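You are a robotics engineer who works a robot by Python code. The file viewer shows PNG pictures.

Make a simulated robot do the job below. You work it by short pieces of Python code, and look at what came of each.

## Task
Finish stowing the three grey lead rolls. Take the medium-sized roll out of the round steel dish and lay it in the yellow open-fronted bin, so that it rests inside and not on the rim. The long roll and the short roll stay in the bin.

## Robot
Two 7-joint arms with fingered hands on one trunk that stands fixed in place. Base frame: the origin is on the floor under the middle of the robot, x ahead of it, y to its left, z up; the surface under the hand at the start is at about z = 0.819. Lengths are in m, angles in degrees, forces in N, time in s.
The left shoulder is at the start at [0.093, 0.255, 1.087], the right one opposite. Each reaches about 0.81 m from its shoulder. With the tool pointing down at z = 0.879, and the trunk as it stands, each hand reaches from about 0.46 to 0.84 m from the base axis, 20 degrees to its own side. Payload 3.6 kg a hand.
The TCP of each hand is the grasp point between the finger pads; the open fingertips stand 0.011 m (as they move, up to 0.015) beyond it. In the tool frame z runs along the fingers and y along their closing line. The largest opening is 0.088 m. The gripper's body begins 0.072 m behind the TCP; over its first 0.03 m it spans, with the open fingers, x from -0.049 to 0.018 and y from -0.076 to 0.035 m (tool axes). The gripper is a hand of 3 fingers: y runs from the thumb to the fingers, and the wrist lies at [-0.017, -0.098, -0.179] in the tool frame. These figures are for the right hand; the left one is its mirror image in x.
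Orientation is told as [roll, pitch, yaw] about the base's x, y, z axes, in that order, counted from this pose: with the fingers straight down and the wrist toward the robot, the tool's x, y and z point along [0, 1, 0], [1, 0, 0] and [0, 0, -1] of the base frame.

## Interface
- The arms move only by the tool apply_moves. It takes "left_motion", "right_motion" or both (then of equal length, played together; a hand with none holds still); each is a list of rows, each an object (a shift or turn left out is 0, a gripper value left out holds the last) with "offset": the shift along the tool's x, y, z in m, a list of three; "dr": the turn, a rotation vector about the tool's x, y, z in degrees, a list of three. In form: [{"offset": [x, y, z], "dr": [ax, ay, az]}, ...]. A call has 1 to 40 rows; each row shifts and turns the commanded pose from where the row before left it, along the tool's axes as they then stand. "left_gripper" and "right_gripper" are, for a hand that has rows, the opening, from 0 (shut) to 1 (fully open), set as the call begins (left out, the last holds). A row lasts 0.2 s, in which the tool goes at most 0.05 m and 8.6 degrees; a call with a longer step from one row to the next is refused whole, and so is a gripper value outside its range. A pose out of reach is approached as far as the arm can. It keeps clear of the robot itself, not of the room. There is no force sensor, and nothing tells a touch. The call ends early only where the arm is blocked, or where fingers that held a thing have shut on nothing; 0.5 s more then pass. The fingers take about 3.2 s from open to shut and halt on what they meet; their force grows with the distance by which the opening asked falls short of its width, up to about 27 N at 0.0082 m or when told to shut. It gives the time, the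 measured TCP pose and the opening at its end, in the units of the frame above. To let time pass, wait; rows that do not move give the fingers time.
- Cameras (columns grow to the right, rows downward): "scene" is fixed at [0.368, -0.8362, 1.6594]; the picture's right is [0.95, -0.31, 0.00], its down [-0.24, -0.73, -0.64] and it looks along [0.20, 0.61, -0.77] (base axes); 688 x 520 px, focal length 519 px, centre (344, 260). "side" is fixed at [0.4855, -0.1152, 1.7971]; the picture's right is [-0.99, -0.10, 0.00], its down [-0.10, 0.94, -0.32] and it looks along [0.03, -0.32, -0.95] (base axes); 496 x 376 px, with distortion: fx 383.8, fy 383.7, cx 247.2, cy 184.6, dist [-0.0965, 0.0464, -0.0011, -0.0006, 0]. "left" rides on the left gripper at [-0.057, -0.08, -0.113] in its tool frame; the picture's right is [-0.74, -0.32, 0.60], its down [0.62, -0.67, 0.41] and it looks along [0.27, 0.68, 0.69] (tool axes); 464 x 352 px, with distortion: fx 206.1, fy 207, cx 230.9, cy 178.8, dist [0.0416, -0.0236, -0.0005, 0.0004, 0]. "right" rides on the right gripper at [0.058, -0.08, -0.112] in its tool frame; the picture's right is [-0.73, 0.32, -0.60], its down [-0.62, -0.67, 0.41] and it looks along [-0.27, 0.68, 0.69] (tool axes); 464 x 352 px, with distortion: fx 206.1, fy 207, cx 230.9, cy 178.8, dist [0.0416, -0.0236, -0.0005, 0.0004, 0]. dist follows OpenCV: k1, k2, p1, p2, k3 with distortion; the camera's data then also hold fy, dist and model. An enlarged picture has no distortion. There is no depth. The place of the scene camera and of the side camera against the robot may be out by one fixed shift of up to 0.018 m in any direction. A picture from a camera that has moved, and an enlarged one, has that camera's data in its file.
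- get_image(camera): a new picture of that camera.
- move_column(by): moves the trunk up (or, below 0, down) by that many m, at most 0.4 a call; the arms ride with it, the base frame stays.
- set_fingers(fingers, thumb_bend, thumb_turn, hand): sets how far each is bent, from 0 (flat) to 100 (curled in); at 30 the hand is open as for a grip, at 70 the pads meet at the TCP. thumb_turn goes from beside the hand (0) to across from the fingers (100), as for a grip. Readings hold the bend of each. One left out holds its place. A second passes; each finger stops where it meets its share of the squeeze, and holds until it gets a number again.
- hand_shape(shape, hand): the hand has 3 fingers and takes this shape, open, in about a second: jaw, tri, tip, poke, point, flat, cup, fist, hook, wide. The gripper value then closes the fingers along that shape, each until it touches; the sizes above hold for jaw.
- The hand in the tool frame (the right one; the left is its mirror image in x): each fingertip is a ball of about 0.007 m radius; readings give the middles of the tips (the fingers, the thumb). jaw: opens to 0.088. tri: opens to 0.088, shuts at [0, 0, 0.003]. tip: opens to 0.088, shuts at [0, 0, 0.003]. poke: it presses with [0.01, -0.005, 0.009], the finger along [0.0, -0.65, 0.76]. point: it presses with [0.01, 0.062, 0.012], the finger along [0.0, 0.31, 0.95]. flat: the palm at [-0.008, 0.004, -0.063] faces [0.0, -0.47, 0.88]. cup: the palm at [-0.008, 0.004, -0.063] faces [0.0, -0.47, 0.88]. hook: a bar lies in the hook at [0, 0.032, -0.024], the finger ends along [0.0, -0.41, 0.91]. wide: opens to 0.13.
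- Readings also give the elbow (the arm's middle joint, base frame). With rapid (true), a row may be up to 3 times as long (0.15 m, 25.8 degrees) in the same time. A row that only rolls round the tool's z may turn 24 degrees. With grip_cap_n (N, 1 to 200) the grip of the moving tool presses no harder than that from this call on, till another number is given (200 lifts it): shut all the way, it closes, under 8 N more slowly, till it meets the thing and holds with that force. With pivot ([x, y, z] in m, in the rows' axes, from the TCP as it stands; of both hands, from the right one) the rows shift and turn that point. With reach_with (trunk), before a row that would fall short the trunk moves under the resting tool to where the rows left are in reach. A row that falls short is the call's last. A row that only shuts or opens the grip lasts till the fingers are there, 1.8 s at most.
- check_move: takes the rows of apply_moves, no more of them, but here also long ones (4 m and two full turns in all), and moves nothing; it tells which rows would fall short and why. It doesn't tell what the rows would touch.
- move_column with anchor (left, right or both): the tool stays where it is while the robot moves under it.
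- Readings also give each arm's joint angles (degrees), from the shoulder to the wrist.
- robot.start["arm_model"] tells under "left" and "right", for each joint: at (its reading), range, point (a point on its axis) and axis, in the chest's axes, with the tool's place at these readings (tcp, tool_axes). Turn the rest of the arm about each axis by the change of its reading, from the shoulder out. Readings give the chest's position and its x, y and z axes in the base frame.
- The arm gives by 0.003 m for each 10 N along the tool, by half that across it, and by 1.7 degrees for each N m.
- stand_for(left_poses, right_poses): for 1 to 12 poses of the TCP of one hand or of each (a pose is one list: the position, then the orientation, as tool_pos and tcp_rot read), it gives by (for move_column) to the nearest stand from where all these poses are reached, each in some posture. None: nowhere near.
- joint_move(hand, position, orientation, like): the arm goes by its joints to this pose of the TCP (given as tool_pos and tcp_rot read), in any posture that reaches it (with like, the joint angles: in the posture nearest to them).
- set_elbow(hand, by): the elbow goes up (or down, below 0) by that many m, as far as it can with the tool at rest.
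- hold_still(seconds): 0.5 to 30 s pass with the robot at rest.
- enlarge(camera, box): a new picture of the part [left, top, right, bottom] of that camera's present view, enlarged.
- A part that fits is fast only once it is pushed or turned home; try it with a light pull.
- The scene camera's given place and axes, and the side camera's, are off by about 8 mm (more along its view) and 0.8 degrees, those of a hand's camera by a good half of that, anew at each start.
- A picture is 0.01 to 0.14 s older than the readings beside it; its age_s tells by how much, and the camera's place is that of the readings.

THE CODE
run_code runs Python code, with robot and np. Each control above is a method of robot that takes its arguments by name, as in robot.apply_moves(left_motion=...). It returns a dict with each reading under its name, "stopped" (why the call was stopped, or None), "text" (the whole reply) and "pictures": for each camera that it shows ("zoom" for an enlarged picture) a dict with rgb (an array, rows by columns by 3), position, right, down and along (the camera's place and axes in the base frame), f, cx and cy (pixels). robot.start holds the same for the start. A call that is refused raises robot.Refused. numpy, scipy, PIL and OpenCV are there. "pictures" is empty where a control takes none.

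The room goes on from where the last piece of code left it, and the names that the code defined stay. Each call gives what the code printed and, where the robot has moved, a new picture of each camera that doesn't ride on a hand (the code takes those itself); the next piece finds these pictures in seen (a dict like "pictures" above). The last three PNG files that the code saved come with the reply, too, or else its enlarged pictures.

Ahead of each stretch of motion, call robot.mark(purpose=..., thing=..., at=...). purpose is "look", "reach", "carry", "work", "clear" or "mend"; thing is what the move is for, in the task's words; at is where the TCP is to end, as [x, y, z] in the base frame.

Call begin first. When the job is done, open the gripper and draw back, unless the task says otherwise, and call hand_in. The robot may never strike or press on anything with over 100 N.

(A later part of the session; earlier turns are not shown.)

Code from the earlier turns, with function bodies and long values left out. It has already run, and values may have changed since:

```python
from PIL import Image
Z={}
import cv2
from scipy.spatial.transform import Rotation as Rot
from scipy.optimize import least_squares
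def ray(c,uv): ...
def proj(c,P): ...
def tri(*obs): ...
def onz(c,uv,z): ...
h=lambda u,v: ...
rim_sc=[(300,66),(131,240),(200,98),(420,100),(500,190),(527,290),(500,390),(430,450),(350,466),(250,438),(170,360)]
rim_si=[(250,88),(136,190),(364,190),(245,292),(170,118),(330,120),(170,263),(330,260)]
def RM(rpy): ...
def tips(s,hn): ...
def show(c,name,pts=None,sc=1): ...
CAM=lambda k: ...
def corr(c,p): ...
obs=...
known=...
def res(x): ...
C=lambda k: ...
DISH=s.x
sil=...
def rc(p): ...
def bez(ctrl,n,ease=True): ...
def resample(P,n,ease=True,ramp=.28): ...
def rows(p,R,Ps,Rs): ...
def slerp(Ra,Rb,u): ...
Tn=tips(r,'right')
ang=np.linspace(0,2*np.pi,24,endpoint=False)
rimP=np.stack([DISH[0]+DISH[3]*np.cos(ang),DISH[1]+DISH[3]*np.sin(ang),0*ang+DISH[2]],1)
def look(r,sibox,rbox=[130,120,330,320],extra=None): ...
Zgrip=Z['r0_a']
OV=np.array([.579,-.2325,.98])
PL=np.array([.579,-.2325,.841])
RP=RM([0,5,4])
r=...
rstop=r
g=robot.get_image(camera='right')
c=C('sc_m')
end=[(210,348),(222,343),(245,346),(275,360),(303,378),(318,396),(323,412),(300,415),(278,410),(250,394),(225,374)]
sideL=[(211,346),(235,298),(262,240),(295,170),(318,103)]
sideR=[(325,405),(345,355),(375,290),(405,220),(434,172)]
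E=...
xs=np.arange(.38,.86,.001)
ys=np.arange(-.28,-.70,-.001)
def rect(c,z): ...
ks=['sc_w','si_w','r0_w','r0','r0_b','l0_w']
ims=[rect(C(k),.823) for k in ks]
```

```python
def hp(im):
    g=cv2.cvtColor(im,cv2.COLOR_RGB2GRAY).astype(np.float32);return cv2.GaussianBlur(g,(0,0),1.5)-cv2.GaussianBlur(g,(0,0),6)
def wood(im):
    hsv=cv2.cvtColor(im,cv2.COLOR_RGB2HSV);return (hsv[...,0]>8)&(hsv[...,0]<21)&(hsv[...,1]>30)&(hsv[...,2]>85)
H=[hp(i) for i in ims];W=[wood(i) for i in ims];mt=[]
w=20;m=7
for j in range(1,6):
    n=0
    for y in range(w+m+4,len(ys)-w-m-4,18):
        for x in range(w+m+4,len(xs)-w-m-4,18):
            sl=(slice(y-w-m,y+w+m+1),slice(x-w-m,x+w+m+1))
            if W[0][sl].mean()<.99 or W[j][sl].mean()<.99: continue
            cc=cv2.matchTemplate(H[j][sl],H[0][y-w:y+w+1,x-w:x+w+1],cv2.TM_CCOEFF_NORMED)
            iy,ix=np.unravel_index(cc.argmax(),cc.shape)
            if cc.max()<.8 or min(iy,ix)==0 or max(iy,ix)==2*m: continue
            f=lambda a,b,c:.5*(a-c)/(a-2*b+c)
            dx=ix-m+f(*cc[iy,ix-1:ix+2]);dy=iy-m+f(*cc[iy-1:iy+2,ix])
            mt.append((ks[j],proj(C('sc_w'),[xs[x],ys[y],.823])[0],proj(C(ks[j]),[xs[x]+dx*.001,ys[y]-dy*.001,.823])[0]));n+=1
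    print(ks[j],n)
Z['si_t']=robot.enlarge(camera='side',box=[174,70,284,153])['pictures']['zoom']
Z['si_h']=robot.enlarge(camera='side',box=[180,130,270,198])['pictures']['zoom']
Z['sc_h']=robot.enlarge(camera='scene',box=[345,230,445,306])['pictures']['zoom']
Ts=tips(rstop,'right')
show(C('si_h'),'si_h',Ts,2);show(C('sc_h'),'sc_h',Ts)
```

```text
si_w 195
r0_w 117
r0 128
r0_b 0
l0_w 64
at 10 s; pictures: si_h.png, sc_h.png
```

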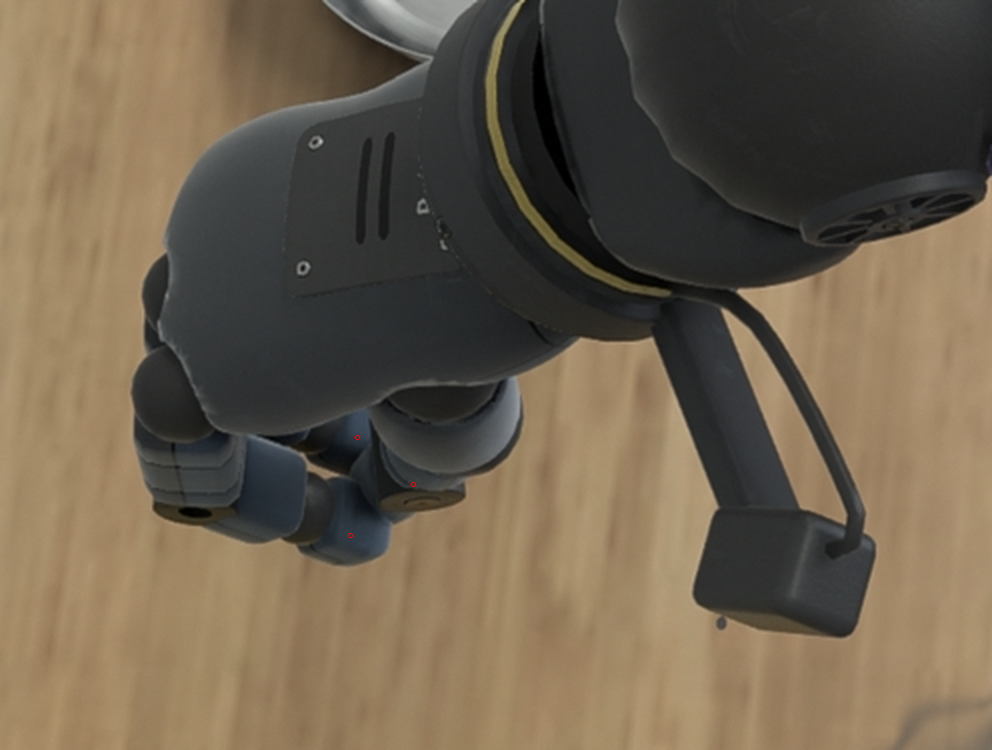

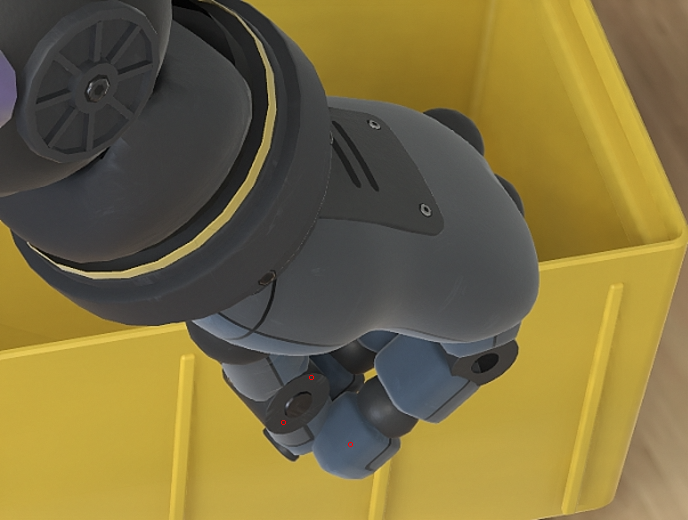

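```python
Z['sc_t']=robot.enlarge(camera='scene',box=[380,400,540,520])['pictures']['zoom']
def corr2(c,p):
    c=dict(c);A=np.stack([c['right'],c['down'],c['along']],1)
    c['position']=c['position']+A@p[:3];A=A@Rot.from_rotvec(p[3:]).as_matrix()
    c['right'],c['down'],c['along']=A.T
    return c
def rays(c,uv):
    uv=np.array(uv,float).reshape(-1,2)
    if 'dist' in c:
        K=np.array([[c['f'],0,c['cx']],[0,c.get('fy',c['f']),c['cy']],[0,0,1]])
        xy=cv2.undistortPoints(uv[:,None],K,np.array(c['dist']))[:,0]
    else: xy=(uv-[c['cx'],c['cy']])/c['f']
    d=c['along']+xy[:,:1]*c['right']+xy[:,1:]*c['down']
    return c['position'],d/np.linalg.norm(d,axis=1)[:,None]
def onzs(c,uv,z):
    o,d=rays(c,uv);return o+d*((z-o[2])/d[:,2])[:,None]
poses=[([0.3419,-0.3662,1.2035],[.1,.2,0]),([0.5995,-0.6232,0.9129],[.1,0,0]),([0.5992,-0.6231,0.841],[.1,0,.1]),([0.5997,-0.6239,0.8395],[.1,0,.1]),(rstop['right_tool_pos'],rstop['right_tcp_rot'])]
poses=[(np.array(p),RM(q)) for p,q in poses]
scr=[(0,'sc_r',(229,57),(244,129)),(0,'si_r',(295,119),(295,53)),(1,'sc_t',(367,122),(405,198)),(1,'si_t',h(423,147),h(434,70)),(2,'si_t',h(440,286),h(450,213)),(3,'si_t',h(440,291),h(450,217)),(4,'si_h',h(303,268),h(316,142)),(4,'sc_h',(374,124),(425,210))]
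Tn1=Tn
known2=known+[('si_t',h(334,370),Tn1[0]),('si_h',h(355,531),Ts[0]),('sc_h',(349,443),Ts[1]),('r0_b',h(641,90),Tn1[0]),('r0_b',h(718,156),Tn1[1]),('r0_a',h(551,316),Ts[0])]
rim_rb=[h(*p) for p in [(165,370),(195,232),(275,128),(410,82),(520,101),(630,190),(675,320),(560,612),(425,658),(300,622),(200,508)]]
rim_rg=[h(*p) for p in [(186,330),(205,210),(270,120),(385,83),(470,97),(215,490),(290,620),(380,692),(660,630)]]
MT={k:(np.array([a for kk,a,b in mt if kk==k]),np.array([b for kk,a,b in mt if kk==k])) for k in ks[1:] if any(kk==k for kk,_,_ in mt)}
obs2={k:list(obs[k]) for k in ['NL','FL','FR','NR','short','long']}
obs2['FR'].append(('r0_m',h(385,236)));obs2['FL'].append(('r0_m',h(216,39)));obs2['short'].append(('r0_a',h(156,137)))
obs2['seam']=[('r0_b',h(373,218)),('sc_dish',(318,157))]
n2=list(obs2);P0=np.array([tri(*[(C(k),u) for k,u in obs2[n]])[0] for n in n2])
def res2(x,dbg=False):
    cp=x[:24].reshape(4,6);zt=x[24];D=x[25:29];SC=x[29:35].reshape(2,3);P=x[35:].reshape(-1,3);r={}
    cc={};
    def K(k):
        if k not in cc: cc[k]=corr2(Z[k],cp[CAM(k)])
        return cc[k]
    def dist(k,u,p):
        o,d=rays(K(k),u);return np.cross(p-o,d[0])
    r['pts']=np.concatenate([dist(k,u,p)/.0012 for n,p in zip(n2,P) for k,u in obs2[n]])
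    r['tips']=np.concatenate([dist(k,u,p)/.0012 for k,u,p in known2])
    r['scr']=np.concatenate([dist(k,u,poses[i][0]+poses[i][1]@s)/.0006 for i,k,a,b in scr for u,s in zip((a,b),SC)])
    for k,(a,b) in MT.items(): r[k]=((onzs(K('sc_w'),a,zt)-onzs(K(k),b,zt))[:,:2]/[.0015,.004]).ravel()
    for k,u in (('sc_dish',rim_sc),('si_dish',rim_si),('r0_b',rim_rb),('r0_g',rim_rg)):
        Q=onzs(K(k),u,D[2]);r['rim'+k]=(np.hypot(Q[:,0]-D[0],Q[:,1]-D[1])-D[3])/.001
    r['prior']=np.concatenate([np.r_[cp[i,:3]/(.013 if i<2 else .003),cp[i,3:]/np.radians(.6 if i<2 else .4)] for i in range(4)])
    if dbg:
        for k,v in r.items(): print(k,round(float(np.sqrt((v**2).mean())),2),round(float(np.abs(v).max()),2))
    return np.concatenate(list(r.values()))
sol=least_squares(res2,np.r_[np.zeros(24),.822,DISH,0,0,-.1,-.03,0,-.1,P0.ravel()],loss='soft_l1',x_scale=.001)
res2(sol.x,True);CP2=sol.x[:24].reshape(4,6);print(CP2[:,:3],np.degrees(CP2[:,3:]))
ZT=sol.x[24];DISH2=sol.x[25:29];print('bench',ZT,'dish',DISH2,'screws',sol.x[29:35])
PT2=dict(zip(n2,sol.x[35:].reshape(-1,3)));print(PT2)
C2=lambda k:corr2(Z[k],CP2[CAM(k)])
for a_,b_ in [((320,393),(283,150)),((410,350),(227,150)),((238,192),(270,255)),((322,160),(215,252))]:
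    print(tri((C2('sc_dish'),a_),(C2('si_dish'),b_)))
print('roll top',tri((C2('sc_dish'),(365,358)),(C2('si_dish'),(256,140))),tri((C2('sc_dish'),(277,167)),(C2('si_dish'),(243,244))))
```

```text
pts 0.43 1.95
tips 0.69 1.6
scr 0.5 1.28
si_w 0.1 0.3
r0_w 0.17 0.7
r0 0.13 0.56
l0_w 0.07 0.17
rimsc_dish 0.57 0.99
rimsi_dish 0.85 1.41
rimr0_b 0.61 1.49
rimr0_g 0.62 1.09
prior 0.97 2.81
[[-0.0009 -0.0096 -0.0008]
 [-0.0013 -0.0019 -0.0112]
 [ 0.0036 -0.0035  0.002 ]
 [-0.0005  0.0047 -0.0084]] [[ 0.262  -0.1     0.1485]
 [ 0.1849  0.3198 -0.1008]
 [-0.0743  0.238  -0.774 ]
 [-0.5033  0.4292  0.0754]]
bench 0.8231714546040324 dish [ 0.599  -0.6233  0.8578  0.0547] screws [-0.0023 -0.0003 -0.0992 -0.0268 -0.0002 -0.0992]
{'NL': array([ 0.5119, -0.1515,  0.9463]), 'FL': array([ 0.7405, -0.1774,  0.9449]), 'FR': array([ 0.7231, -0.322 ,  0.9453]), 'NR': array([ 0.4958, -0.2961,  0.946 ]), 'short': array([ 0.6418, -0.2406,  0.838 ]), 'long': array([ 0.6835, -0.2453,  0.847 ]), 'seam': array([ 0.6103, -0.5958,  0.8505])}
(array([ 0.5859, -0.6529,  0.8432]), [0.0005, 0.0005])
(array([ 0.6138, -0.6503,  0.8431]), [0.0002, 0.0002])
(array([ 0.5862, -0.5956,  0.8437]), [0.0004, 0.0004])
(array([ 0.613 , -0.5947,  0.8433]), [0.0006, 0.0006])
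roll top (array([ 0.5985, -0.6509,  0.8542]), [0.0004, 0.0004]) (array([ 0.5981, -0.5953,  0.8527]), [0.0004, 0.0004])
at 10 s; pictures: 062_zoom.png
```

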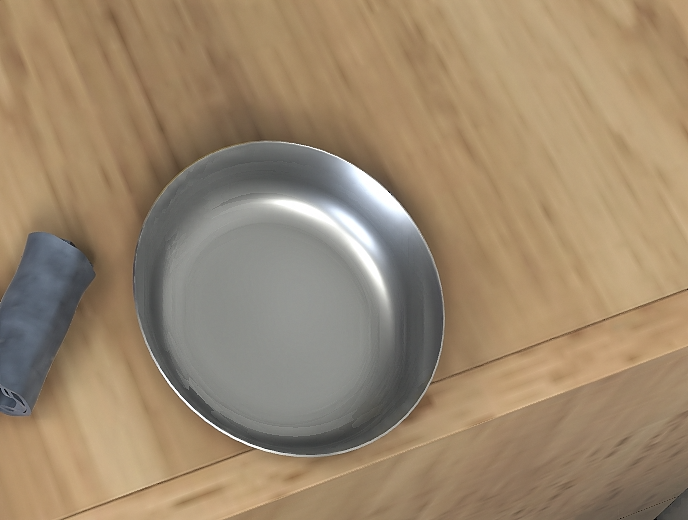

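```python
def axisfit(sil,y0,x0=.598):
    def rc(p):
        a=np.array([-np.sin(p[2]),np.cos(p[2]),0]);c=np.array([p[0],y0,p[1]]);r=[]
        for k,u in sil:
            o,d=ray(C2(k),u);n=np.cross(a,d);n/=np.linalg.norm(n);r.append(abs((o-c)@n)-p[3])
        return r
    s=least_squares(rc,[x0,.84,0,.0125]);return s.x,s.fun
print('grip',axisfit([('r0_g',h(302,364)),('r0_g',h(368,416)),('r0_g',h(404,254)),('r0_g',h(440,282)),('r0_g',h(470,305)),('si_t',h(411,520)),('si_t',h(422,440)),('si_t',h(499,520)),('si_t',h(507,440))],-.615))
print('before',axisfit([('r0_b',h(296,334)),('r0_b',h(380,390)),('r0_b',h(470,450)),('r0_b',h(410,245)),('r0_b',h(480,295)),('r0_b',h(560,347))]+sil,-.62))
Tg=poses[3][0]+np.array([[0.0099,0.0163,0.0026],[-0.0103,0.0169,0.0033],[0.0006,-0.0189,0.002]])@poses[3][1].T;print(Tg)
im=Image.fromarray(np.clip((Zgrip['rgb']/255.)**.6*290,0,255).astype(np.uint8));c=dict(C2('r0_g'));c['rgb']=np.array(im)
show(c,'g',Tg,4);Image.open('g.png').crop((520,330,1250,1120)).save('g.png')
Z['sc_e']=robot.enlarge(camera='scene',box=[360,448,416,500])['pictures']['zoom']
```

```text
grip (array([0.5963, 0.8453, 0.0107, 0.0133]), array([-0.0005,  0.0002, -0.0003, -0.0001,  0.0001,  0.0002,  0.    ,
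        0.0004, -0.0001]))
before (array([0.6   , 0.841 , 0.0063, 0.0135]), array([ 0.0001,  0.0004,  0.0006, -0.0004, -0.0005,  0.0004, -0.001 ,
       -0.0004,  0.0003,  0.0002,  0.0001,  0.0012, -0.0001, -0.0008,
        0.0002, -0.0002]))
[[ 0.616  -0.614   0.8369]
 [ 0.6166 -0.6342  0.8362]
 [ 0.5808 -0.6233  0.8375]]
at 10 s; pictures: g.png
```

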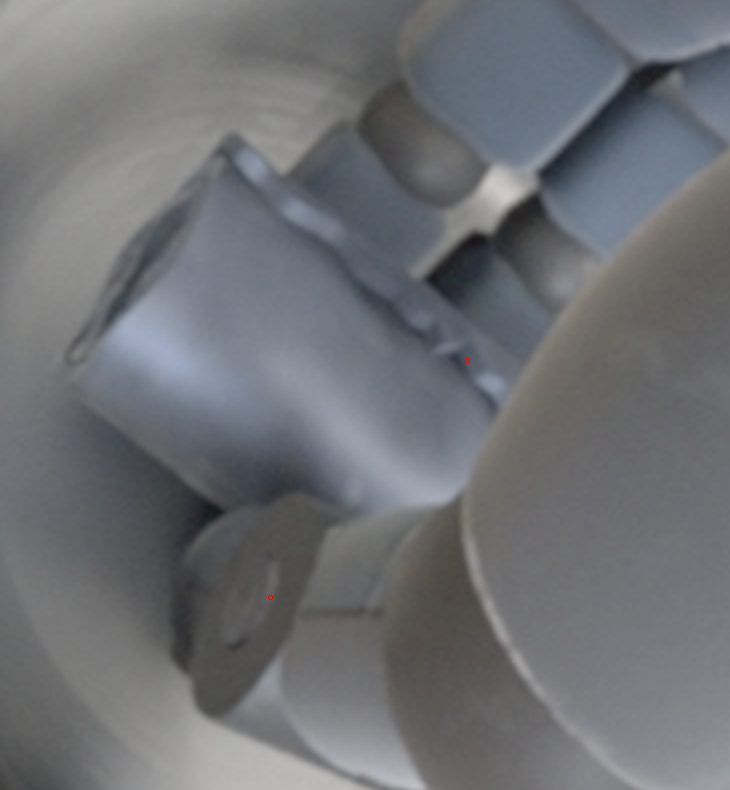

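```python
c=C2('sc_m');z=.835
L=onzs(c,sideL,z);Rr=onzs(c,sideR,z);M=(L+Rr)/2;d=M[-1]-M[0]
RC=(M[0]+M[-1])/2;a=d/np.linalg.norm(d);n=np.array([a[1],-a[0],0]);yaw=np.degrees(np.arctan2(n[1],n[0]))
print(RC,yaw,np.linalg.norm(d),(M-RC)@n,'dish in roll frame',(DISH2[:3]-RC)@a,(DISH2[:3]-RC)@n)
Gm=RC-.005*a+(.0235-.051)*n;Gm[2]=.837;RG=RM([0,0,yaw]);PRE2=Gm+[0,0,.046]
cp_=np.array(rstop['right_tool_pos']);cR=RM(rstop['right_tcp_rot'])
Ps,u=bez([cp_,cp_+[-.04,-.09,-.01],PRE2+[0,0,.08],PRE2],14);Rs=slerp(cR,RG,u/.92)
r4=rows(cp_,cR,Ps,Rs);print(Gm,max(np.linalg.norm(x['offset']) for x in r4),max(np.linalg.norm(x['dr']) for x in r4))
print(robot.check_move(right_motion=rows(cp_,cR,list(Ps)+[Gm,Gm+[0,0,.03],np.array([.56,-.38,.99]),OV,PL],list(Rs)+[RG,RG,RM([0,3,-5]),RP,RP]))['text'])
```

```text
[ 0.5126 -0.5991  0.835 ] -45.67645960260088 0.05435272215903307 [ 0.     -0.      0.0001  0.      0.    ] dish in roll frame 0.044901191330388814 0.07770827000218271
[ 0.4898 -0.5829  0.837 ] 0.025503089833236008 4.922793846209415
every row is in reach
right fingertips at the last pose, as now bent (base frame): [[0.582, -0.223, 0.839], [0.583, -0.243, 0.839], [0.577, -0.233, 0.84]]
at 10 s; pictures: scene, side
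```

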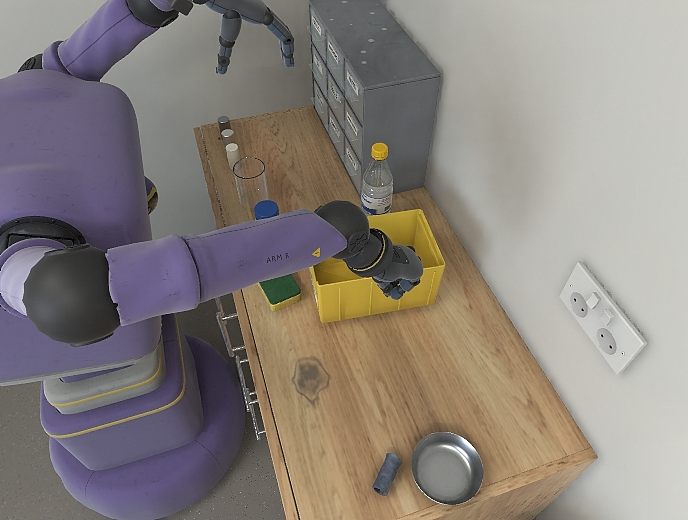

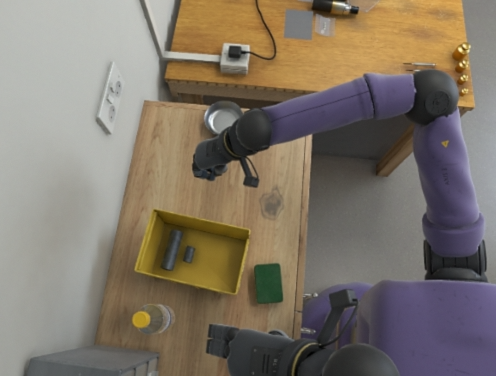

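```python
robot.mark(purpose='mend',thing='medium-sized lead roll',at=[float(v) for v in Gm])
r=robot.apply_moves(right_motion=r4,right_gripper=1.0);print(r['text'],PRE2)
cp_,cR=Ps[-1],Rs[-1]
rimP=np.stack([DISH2[0]+DISH2[3]*np.cos(ang),DISH2[1]+DISH2[3]*np.sin(ang),0*ang+DISH2[2]],1)
rollP=np.array([RC+i*.027*a+j*.013*n for i in(-1,1) for j in(-1,0,1)])
def look(r,tag,sibox=[205,80,315,163],rbox=[130,120,330,345],scbox=[320,410,465,520],extra=None):
    p=tips(r,'right')
    if extra is not None:p=np.vstack([p,extra])
    for k,cam,b,s in(('r0_','right',rbox,2),('si_','side',sibox,2),('sc_','scene',scbox,1)):
        Z[k+tag]=robot.enlarge(camera=cam,box=b)['pictures']['zoom'];show(C2(k+tag),k+tag,p,s)
look(r,'p2',extra=np.vstack([rimP,rollP]))
```

```text
t: 13.7
left_tool_pos: [0.47, -0.0787, 1.2505]
left_tcp_rot: [0.0, 0.0, 0.1]
left_opening: 0.0877
left_shape: jaw
left_bend: [30.0, 30.0, 97.0]
left_fingertips: [[-0.0103, 0.0506, 0.0031], [0.0097, 0.0511, 0.0029], [0.0001, -0.0511, 0.0015]]
left_joint angles: [134.0, -10.4, -59.1, 63.3, 70.6, -115.9, 68.0]
left_elbow: [0.3406, 0.1754, 1.2622]
right_tool_pos: [0.4906, -0.5842, 0.8809]
right_tcp_rot: [-0.1, 0.3, -45.9]
right_opening: 0.0809
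right_shape: jaw
right_bend: [30.0, 36.0, 97.0]
right_fingertips: [[0.0098, 0.0508, 0.0029], [-0.01, 0.0511, 0.0029], [-0.0006, -0.0517, 0.001]]
right_joint angles: [-8.8, 126.2, -16.7, 104.6, 68.7, -34.3, 90.9]
right_elbow: [0.1826, -0.5121, 1.2421]
right joints allow a turn about the tool's z of: [150.0, -20.0]
trunk travel left (down, up): [-0.231, 0.526]
chest position: [0.0779, -0.0019, 1.0904]
chest axes: [[0.9807, 0.0003, -0.1955], [0.0, 1.0, 0.0017], [0.1955, -0.0017, 0.9807]] [ 0.4898 -0.5829  0.883 ]
at 14 s; pictures: scene, side, r0_p2.png, si_p2.png, sc_p2.png
```

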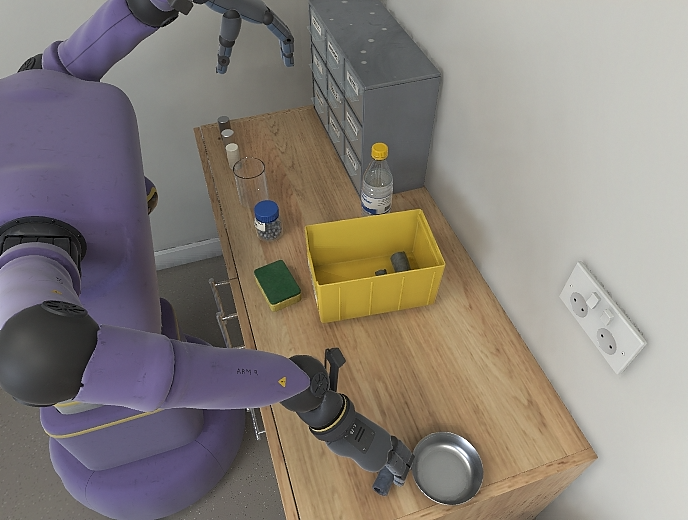

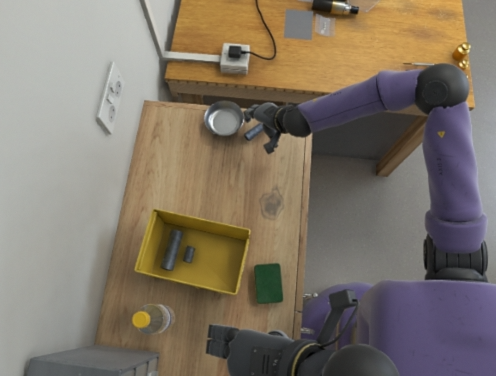

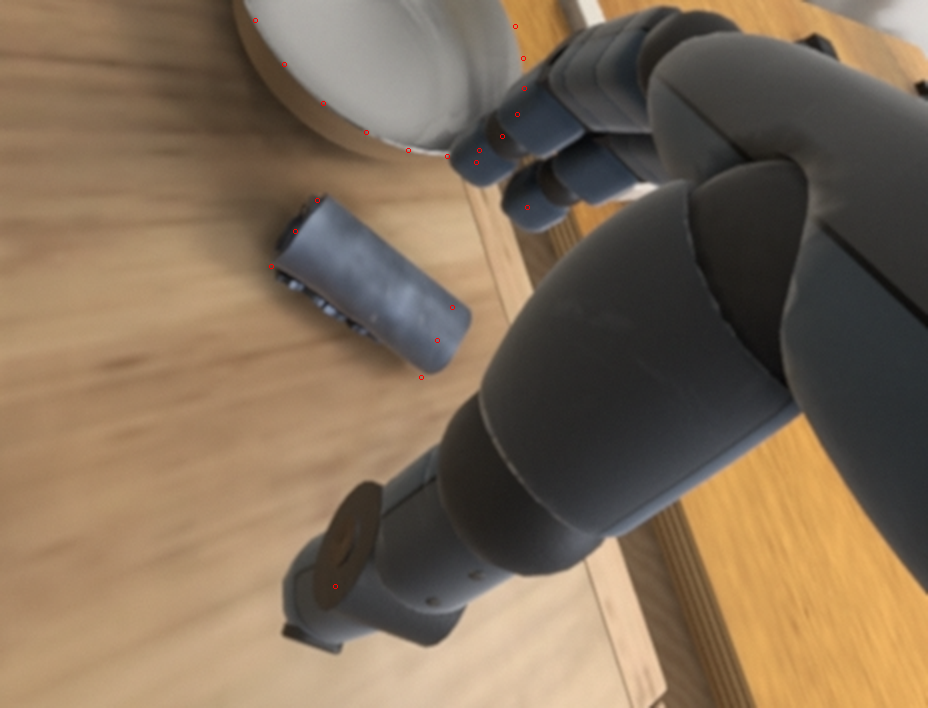

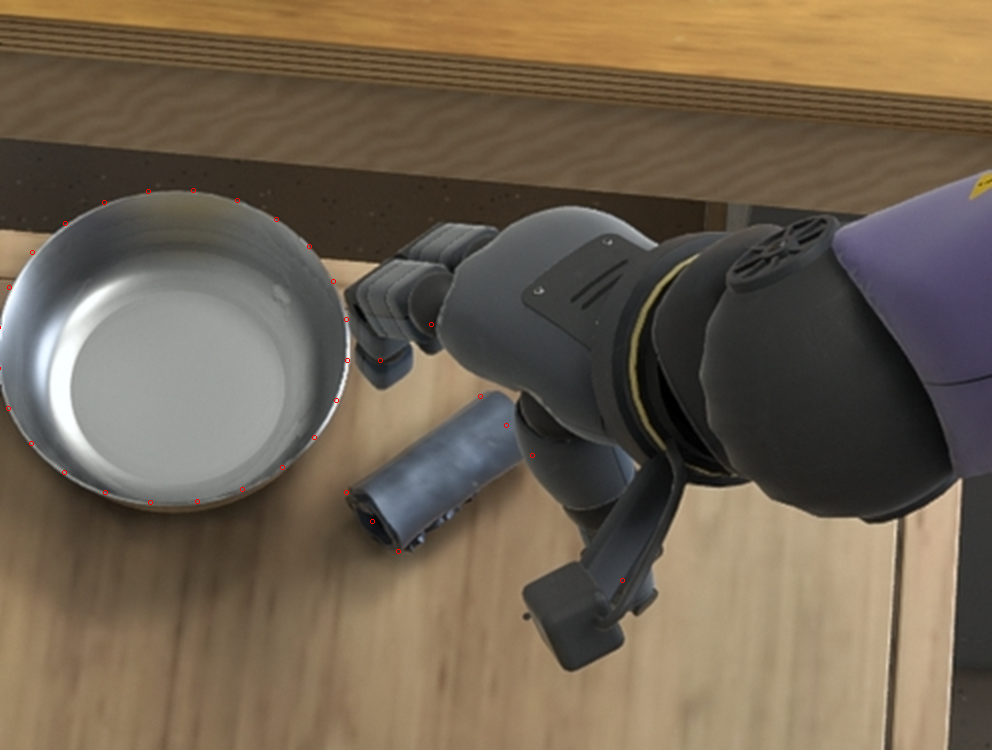

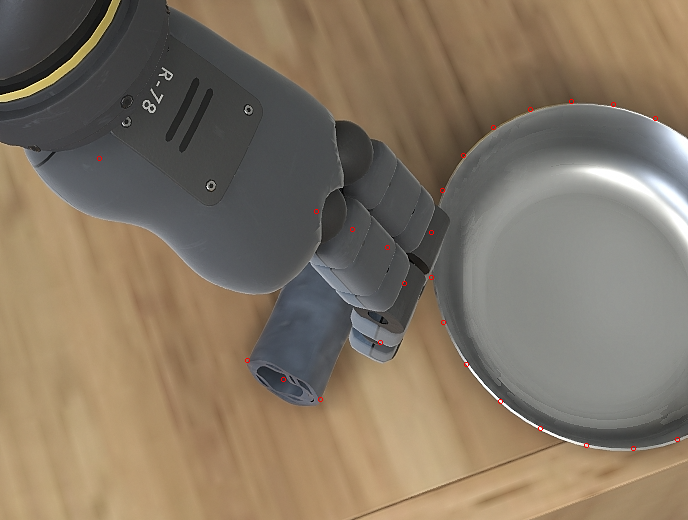

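```python
rp2=r
sil2=[('r0_p2',h(*u)) for u in [(332,200),(400,252),(464,302),(385,343),(424,371),(282,272)]]+[('si_p2',h(*u)) for u in [(358,486),(420,439),(485,394),(478,494),(520,465),(402,546)]]+[('sc_m',u) for u in sideL[:4]+sideR[:4]]
def rc(p,ell):
    th=np.radians(44.3)+p[2];aa=np.array([np.cos(th),np.sin(th),0]);c=RC+p[0]*n;c[2]=p[1];out=[]
    for k,u in sil2:
        o,d=ray(C2(k),u);m=np.cross(aa,d);m/=np.linalg.norm(m)
        rad=np.hypot(p[3]*np.hypot(*m[:2]),(p[4] if ell else p[3])*m[2]);out.append(abs((o-c)@m)-rad)
    return out
for ell in(0,1):
    s=least_squares(rc,[0,.835,0,.0125,.012],args=(ell,));print(s.x,np.degrees(s.x[2]),np.abs(s.fun).max())
print('ends top',[(tri(*[(C2(k),u) for k,u in o])) for o in ([('r0_p2',h(306,228)),('si_p2',h(380,505)),('sc_m',(388,118))],[('r0_p2',h(462,336)),('sc_m',(278,360))])])
for u1,u2,sc in (((248,109),h(538,290),sol.x[29:32]),((210,185),h(608,241),sol.x[32:35])):
    P=tri((C2('sc_p2'),u1),(C2('si_p2'),u2));print('screw',P,P[0]-(np.array(r['right_tool_pos'])+RM(r['right_tcp_rot'])@sc))
Tp=tips(r,'right');print((Tp-RC)@a,(Tp-RC)@n,np.hypot(*(Tp-DISH2[:3]).T[:2])-DISH2[3])
P=tri((C2('sc_p2'),(449,211)),(C2('si_p2'),h(368,335)));print('knuckle',P,np.hypot(*(P[0]-DISH2[:3])[:2])-DISH2[3])
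```

```text
[-0.0001  0.8373  0.0105  0.0121  0.012 ] 0.6037591588527146 0.0013661723084788698
[-0.0001  0.8376  0.0102  0.0124  0.0102] 0.5836446523474709 0.0013933708613676349
ends top [(array([ 0.5312, -0.5802,  0.8444]), [0.0021, 0.0021, 0.0029]), (array([ 0.4933, -0.6187,  0.846 ]), [0.0013, 0.0013])]
screw (array([ 0.4875, -0.5836,  0.9822]), [0.0001, 0.0001]) [-0.0017  0.0023  0.002 ]
screw (array([ 0.4699, -0.6006,  0.9823]), [0.0002, 0.0002]) [-0.0018  0.0023  0.0022]
[ 0.0043 -0.0155 -0.0057] [ 0.0248  0.025  -0.0778] [0.012  0.0254 0.1088]
knuckle (array([ 0.5416, -0.606 ,  0.9104]), [0.0058, 0.0058]) 0.005293200266835621
at 14 s; pictures: none, as the robot has not moved
```

```python
cp_=np.array(rp2['right_tool_pos'])
Gm=cp_-.0012*n+[0,0,-.043]
Ps,u=bez([cp_,cp_-.0012*n+[0,0,-.01],Gm],5)
robot.mark(purpose='mend',thing='medium-sized lead roll',at=[float(v) for v in Gm])
r=robot.apply_moves(right_motion=rows(cp_,cR,Ps,[cR]*5));print(r['text'],Gm)
cp_=Ps[-1];rollP[:,2]=.837
look(r,'p3',extra=np.vstack([rimP,rollP]),rbox=[130,90,330,320])
```

```text
t: 16.0
left_tool_pos: [0.4701, -0.0787, 1.2503]
left_tcp_rot: [0.0, 0.1, 0.1]
left_opening: 0.0877
left_shape: jaw
left_bend: [30.0, 30.0, 97.0]
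left_fingertips: [[-0.0103, 0.0506, 0.0031], [0.0097, 0.0511, 0.0029], [0.0001, -0.0511, 0.0015]]
left_joint angles: [134.1, -10.4, -59.1, 63.2, 70.6, -115.9, 68.0]
left_elbow: [0.3406, 0.1754, 1.2622]
right_tool_pos: [0.4883, -0.5829, 0.8394]
right_tcp_rot: [-0.1, 0.3, -45.9]
right_opening: 0.0809
right_shape: jaw
right_bend: [30.0, 36.0, 97.0]
right_fingertips: [[0.0098, 0.0508, 0.0029], [-0.01, 0.0511, 0.0029], [-0.0006, -0.0517, 0.001]]
right_joint angles: [-15.0, 121.5, -13.1, 104.1, 59.1, -35.4, 97.8]
right_elbow: [0.1893, -0.5254, 1.2139]
right joints allow a turn about the tool's z of: [130.0, -130.0]
trunk travel left (down, up): [-0.231, 0.526]
chest position: [0.0788, -0.0026, 1.0895]
chest axes: [[0.9806, 0.0003, -0.1961], [0.0, 1.0, 0.0017], [0.1961, -0.0017, 0.9806]] [ 0.4898 -0.5833  0.8379]
at 17 s; pictures: scene, side, r0_p3.png, si_p3.png, sc_p3.png
```

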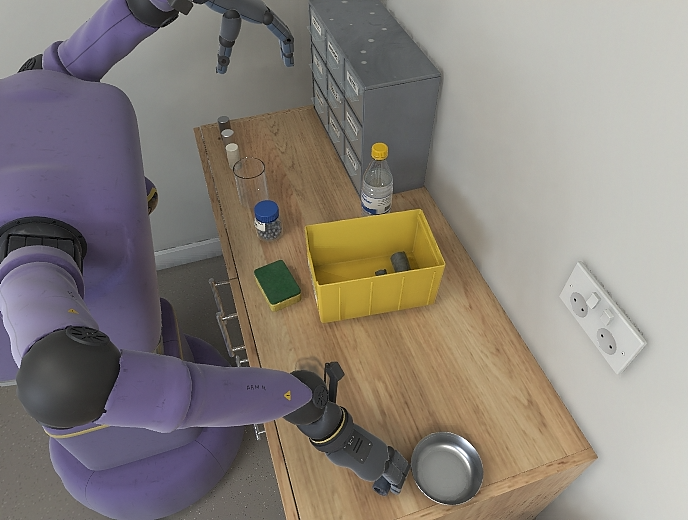

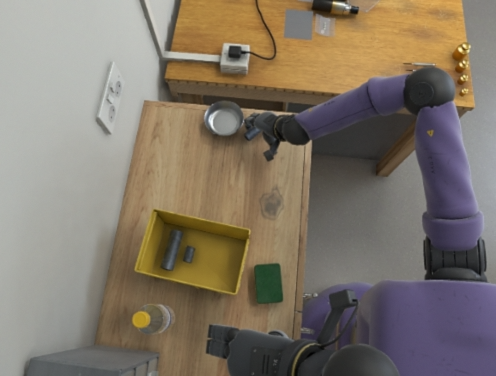

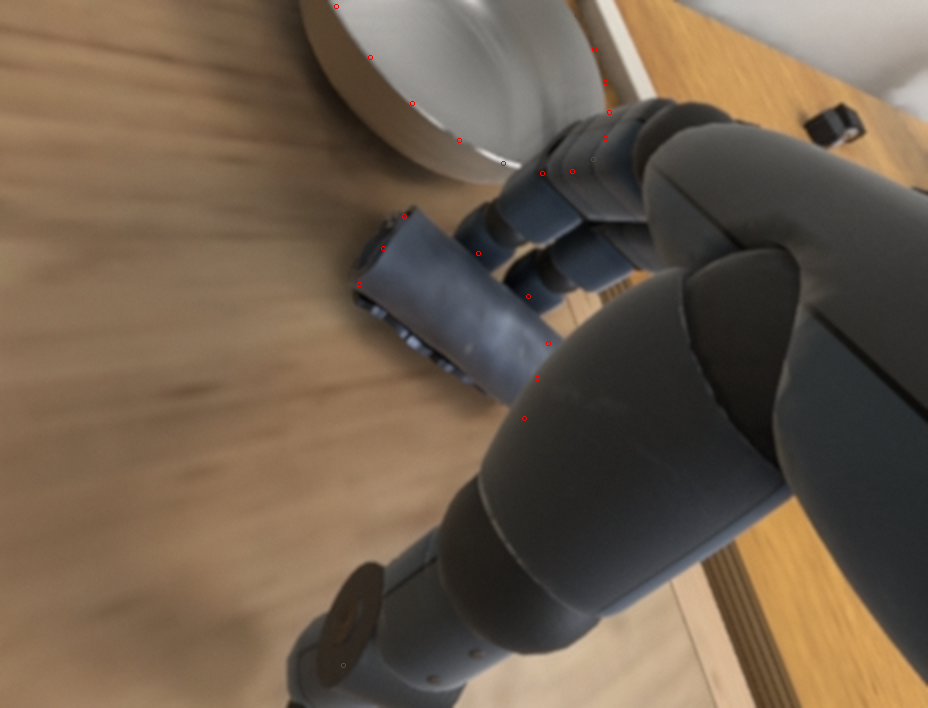

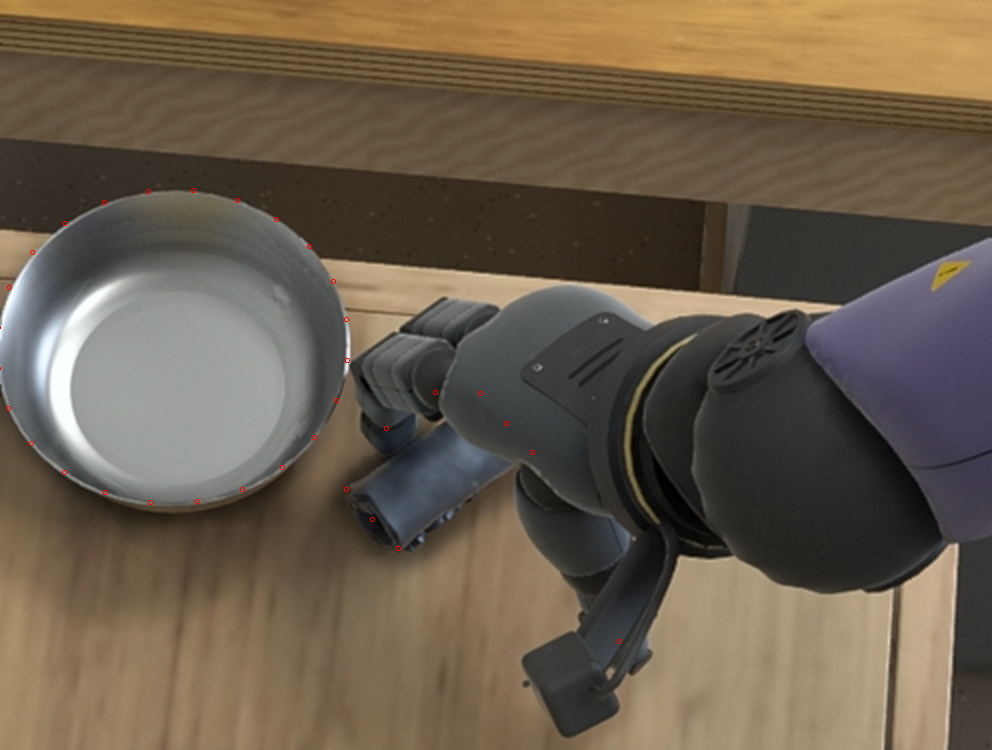

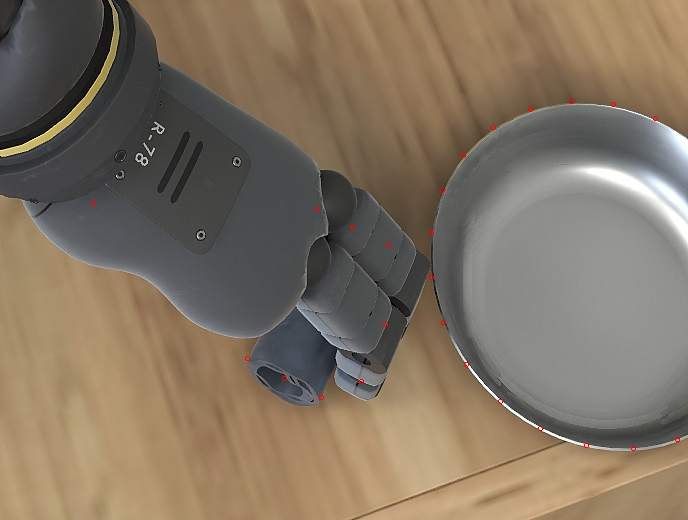

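```python
for u1,u2,sc in (((236,161),h(537,367),sol.x[29:32]),((200,234),h(603,320),sol.x[32:35])):
    P=tri((C2('sc_p3'),u1),(C2('si_p3'),u2));print('screw',P,P[0]-(np.array(r['right_tool_pos'])+RM(r['right_tcp_rot'])@sc))
robot.mark(purpose='mend',thing='medium-sized lead roll',at=[float(v) for v in r['right_tool_pos']])
r=robot.apply_moves(right_motion=[{'offset':[0,0,0]}]*14,right_gripper=0.0,grip_cap_n=12);print(r['text'])
look(r,'p4',extra=rimP,rbox=[140,140,300,300])
```

```text
screw (array([ 0.4857, -0.5825,  0.941 ]), [0.0002, 0.0002]) [-0.0012  0.0021  0.0024]
screw (array([ 0.4684, -0.5993,  0.9411]), [0.0002, 0.0002]) [-0.001   0.0022  0.0024]
t: 22.8
left_tool_pos: [0.4696, -0.0787, 1.2505]
left_tcp_rot: [0.0, 0.0, 0.0]
left_opening: 0.0877
left_shape: jaw
left_bend: [30.0, 30.0, 97.0]
left_fingertips: [[-0.0103, 0.0506, 0.0031], [0.0097, 0.0511, 0.0029], [0.0001, -0.0511, 0.0015]]
left_joint angles: [134.1, -10.4, -59.1, 63.1, 70.6, -115.8, 67.9]
left_elbow: [0.3412, 0.1727, 1.2611]
right_tool_pos: [0.489, -0.5817, 0.8399]
right_tcp_rot: [-0.1, 0.2, -45.9]
right_opening: 0.0286
right_shape: jaw
right_bend: [49.0, 74.0, 100.0]
right_fingertips: [[0.0093, 0.0296, 0.0031], [-0.0104, 0.03, 0.0031], [0.0013, -0.0055, 0.0002]]
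right_joint angles: [-14.9, 121.5, -13.1, 104.2, 59.1, -35.5, 97.8]
right_elbow: [0.187, -0.5237, 1.2148]
right joints allow a turn about the tool's z of: [130.0, -130.0]
trunk travel left (down, up): [-0.231, 0.526]
chest position: [0.0784, -0.0023, 1.0896]
chest axes: [[0.9807, 0.0003, -0.1957], [0.0, 1.0, 0.0015], [0.1957, -0.0014, 0.9807]]
at 23 s; pictures: scene, side, r0_p4.png, si_p4.png, sc_p4.png
```

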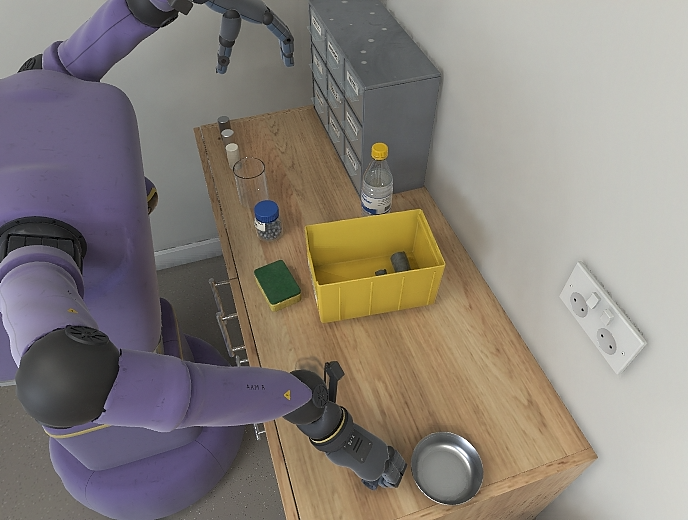

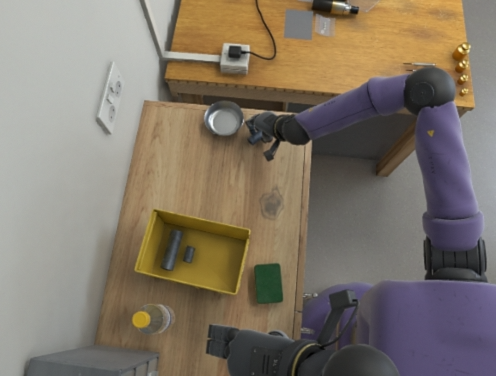

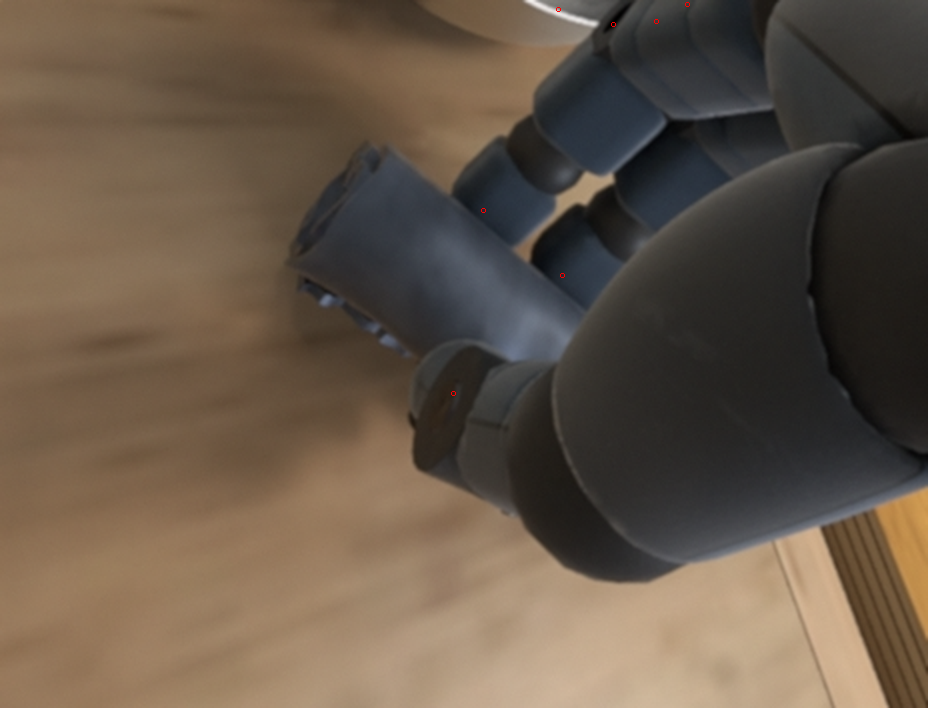

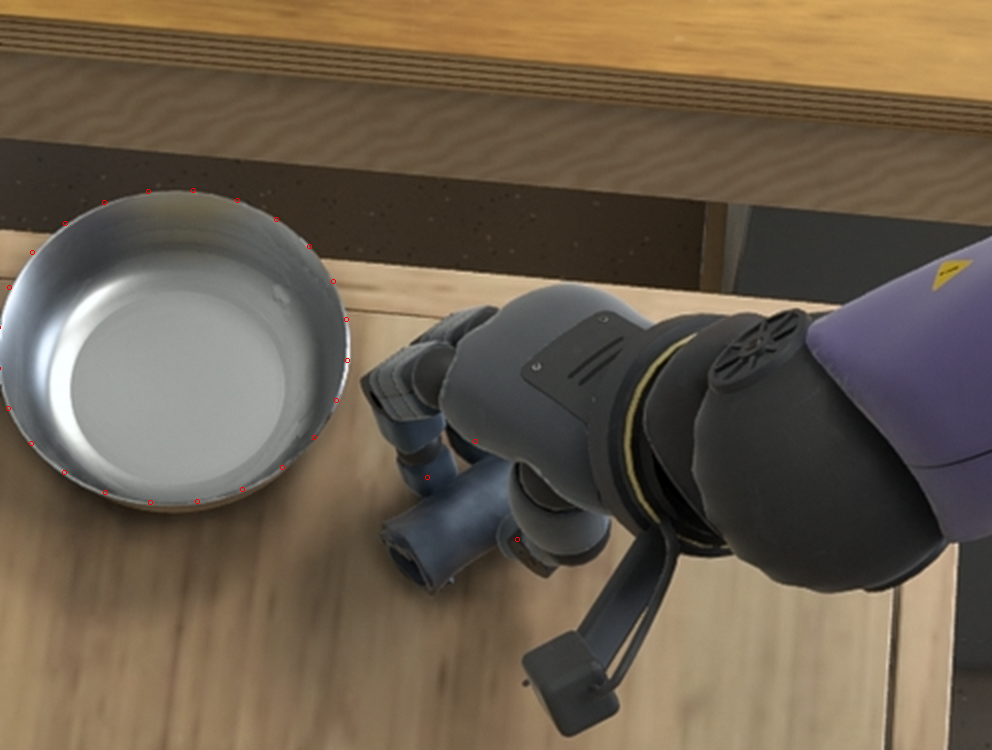

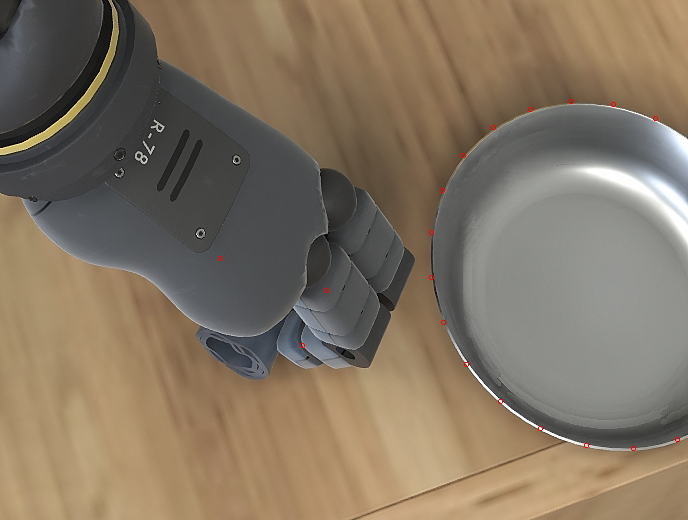

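```python
rp4=r
off=np.mean([tri((C2('sc_p4'),u1),(C2('si_p4'),u2))[0]-(np.array(r['right_tool_pos'])+RM(r['right_tcp_rot'])@sc) for u1,u2,sc in (((236,159),h(536,366),sol.x[29:32]),((200,233),h(603,318),sol.x[32:35]))],0);print(off)
def C3(k,off=np.array([-.0014,.0021,.0022])):
    c=C2(k)
    if k[:2]!='r0': c['position']=c['position']-off
    return c
def fit(sil,off,ell=0,c0=0):
    def rc(p):
        th=np.radians(44.3)+p[2];aa=np.array([np.cos(th),np.sin(th),0]);c=RC+p[0]*n;c[2]=p[1];out=[]
        for k,u in sil:
            o,d=ray(C3(k,off),u);m=np.cross(aa,d);m/=np.linalg.norm(m)
            rad=np.hypot(p[3]*np.hypot(*m[:2]),(p[4] if ell else p[3])*m[2]);out.append(abs((o-c)@m)-rad)
        return out
    s=least_squares(rc,[c0,.835,0,.0125,.012]);return s.x,np.abs(s.fun).max()
o2=np.array([-.0017,.0023,.0021])
print('before',fit(sil2,o2,1),'fixed only',fit(sil2[6:],o2))
sil4=[('r0_p4',h(*u)) for u in [(392,151),(450,196),(520,254),(580,307),(303,276),(350,305),(418,355)]]+[('si_p4',h(*u)) for u in [(392,517),(440,489),(485,460),(442,586),(492,548)]]+[('sc_p4',(272,364)),('sc_p4',(197,334))]
print('grip',fit(sil4,off,1,-.018),fit(sil4,off,0,-.018))
Tp=tips(r,'right');print((Tp-RC)@n,Tp[:,2])
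# end face outline in the vertical end plane, from the hand camera
Z['r0_e']=robot.enlarge(camera='right',box=[165,160,245,230])['pictures']['zoom']
c=C2('r0_e');c['rgb']=np.clip((c['rgb']/255.)**.6*300,0,255).astype(np.uint8);show(c,'e',Tp,2)
Z['si_e']=robot.enlarge(camera='side',box=[235,118,285,156])['pictures']['zoom']
c=C3('si_e',off);c['rgb']=np.clip((c['rgb']/255.)**.6*280,0,255).astype(np.uint8);show(c,'e2',Tp,2)
```

```text
[-0.0016  0.0009  0.0029]
before (array([0.0028, 0.8338, 0.0081, 0.0124, 0.0108]), np.float64(0.0007072144180514731)) fixed only (array([ 0.0029,  0.8327, -0.0041,  0.0123,  0.012 ]), np.float64(0.0007391512608396125))
grip (array([-0.0163,  0.8348, -0.0057,  0.0126,  0.011 ]), np.float64(0.0011774061946365454)) (array([-0.0161,  0.8343, -0.0106,  0.0123,  0.012 ]), np.float64(0.001115341960326555))
[ 0.0007  0.001  -0.0344] [0.8367 0.8367 0.8397]
at 23 s; pictures: e.png, e2.png
```

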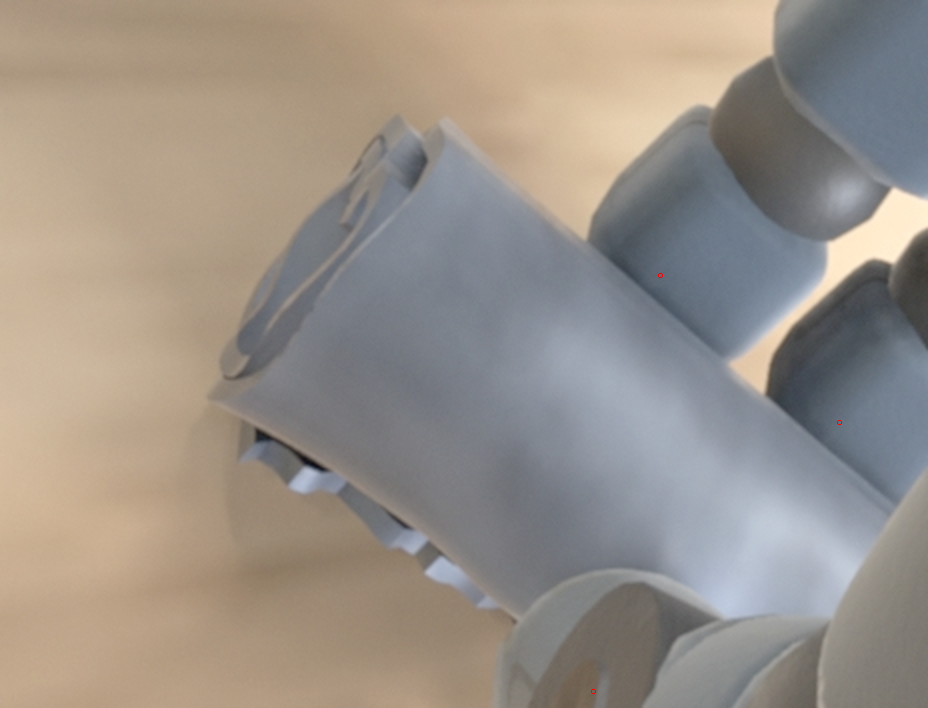

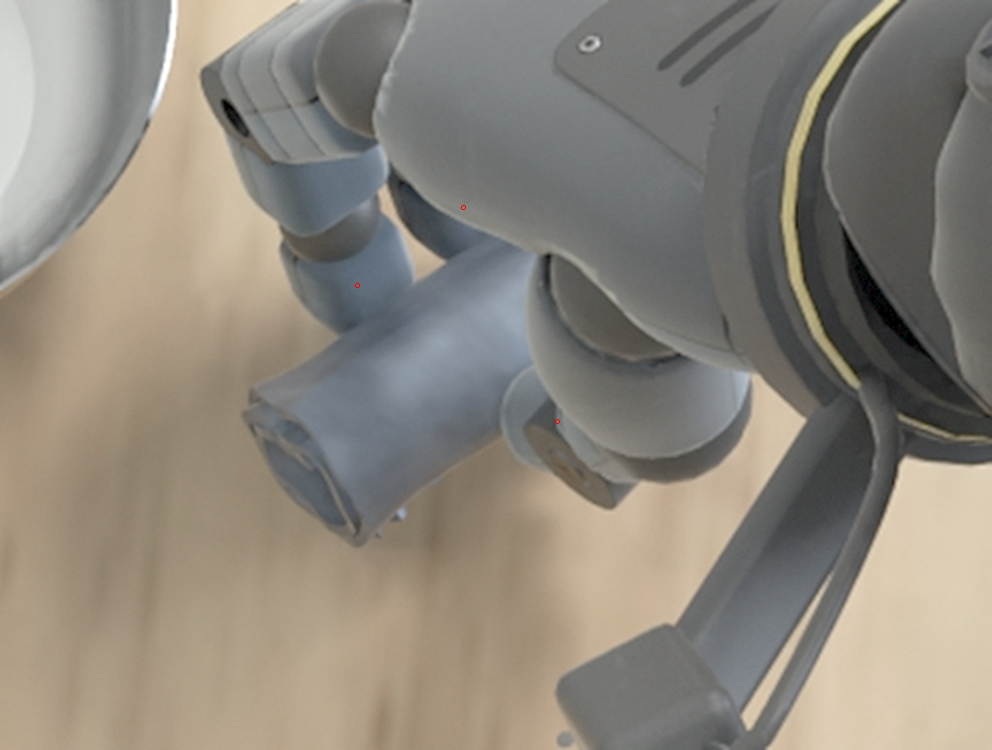

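```python
cp_=np.array(rp4['right_tool_pos'])
Ps=[cp_+.004*n+.001*a,cp_+.008*n+.002*a+[0,0,-.0015],cp_+.008*n+.003*a+[0,0,-.0045]]
robot.mark(purpose='mend',thing='medium-sized lead roll',at=[float(v) for v in Ps[-1]])
r=robot.apply_moves(right_motion=rows(cp_,cR,Ps,[cR]*3),right_gripper=0.42)
pr=lambda r:print({k:r[k] for k in ['t','stopped','right_tool_pos','right_tcp_rot','right_opening','right_bend','right_fingertips','right_elbow']})
pr(r);cp_=Ps[-1]
if not r['stopped']:
    r=robot.apply_moves(right_motion=[{'offset':[0,0,0]}]*2,right_gripper=0.0,grip_cap_n=12);pr(r)
look(r,'p5',extra=rimP,rbox=[140,140,300,300])
```

```text
{'t': 24.0, 'stopped': None, 'right_tool_pos': [0.4969, -0.585, 0.8352], 'right_tcp_rot': [-0.1, 0.3, -45.9], 'right_opening': 0.0304, 'right_bend': [51.0, 65.0, 100.0], 'right_fingertips': [[0.01, 0.0291, 0.0044], [-0.0102, 0.029, 0.0039], [-0.0005, -0.0093, 0.0015]], 'right_elbow': [0.1944, -0.5256, 1.2108]}
{'t': 24.8, 'stopped': None, 'right_tool_pos': [0.4968, -0.5848, 0.835], 'right_tcp_rot': [-0.1, 0.3, -45.9], 'right_opening': 0.0272, 'right_bend': [54.0, 64.0, 100.0], 'right_fingertips': [[0.0108, 0.0247, 0.0033], [-0.0104, 0.0249, 0.003], [0.0009, -0.0105, 0.0017]], 'right_elbow': [0.1944, -0.5256, 1.2108]}
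at 25 s; pictures: scene, side, r0_p5.png, si_p5.png, sc_p5.png
```

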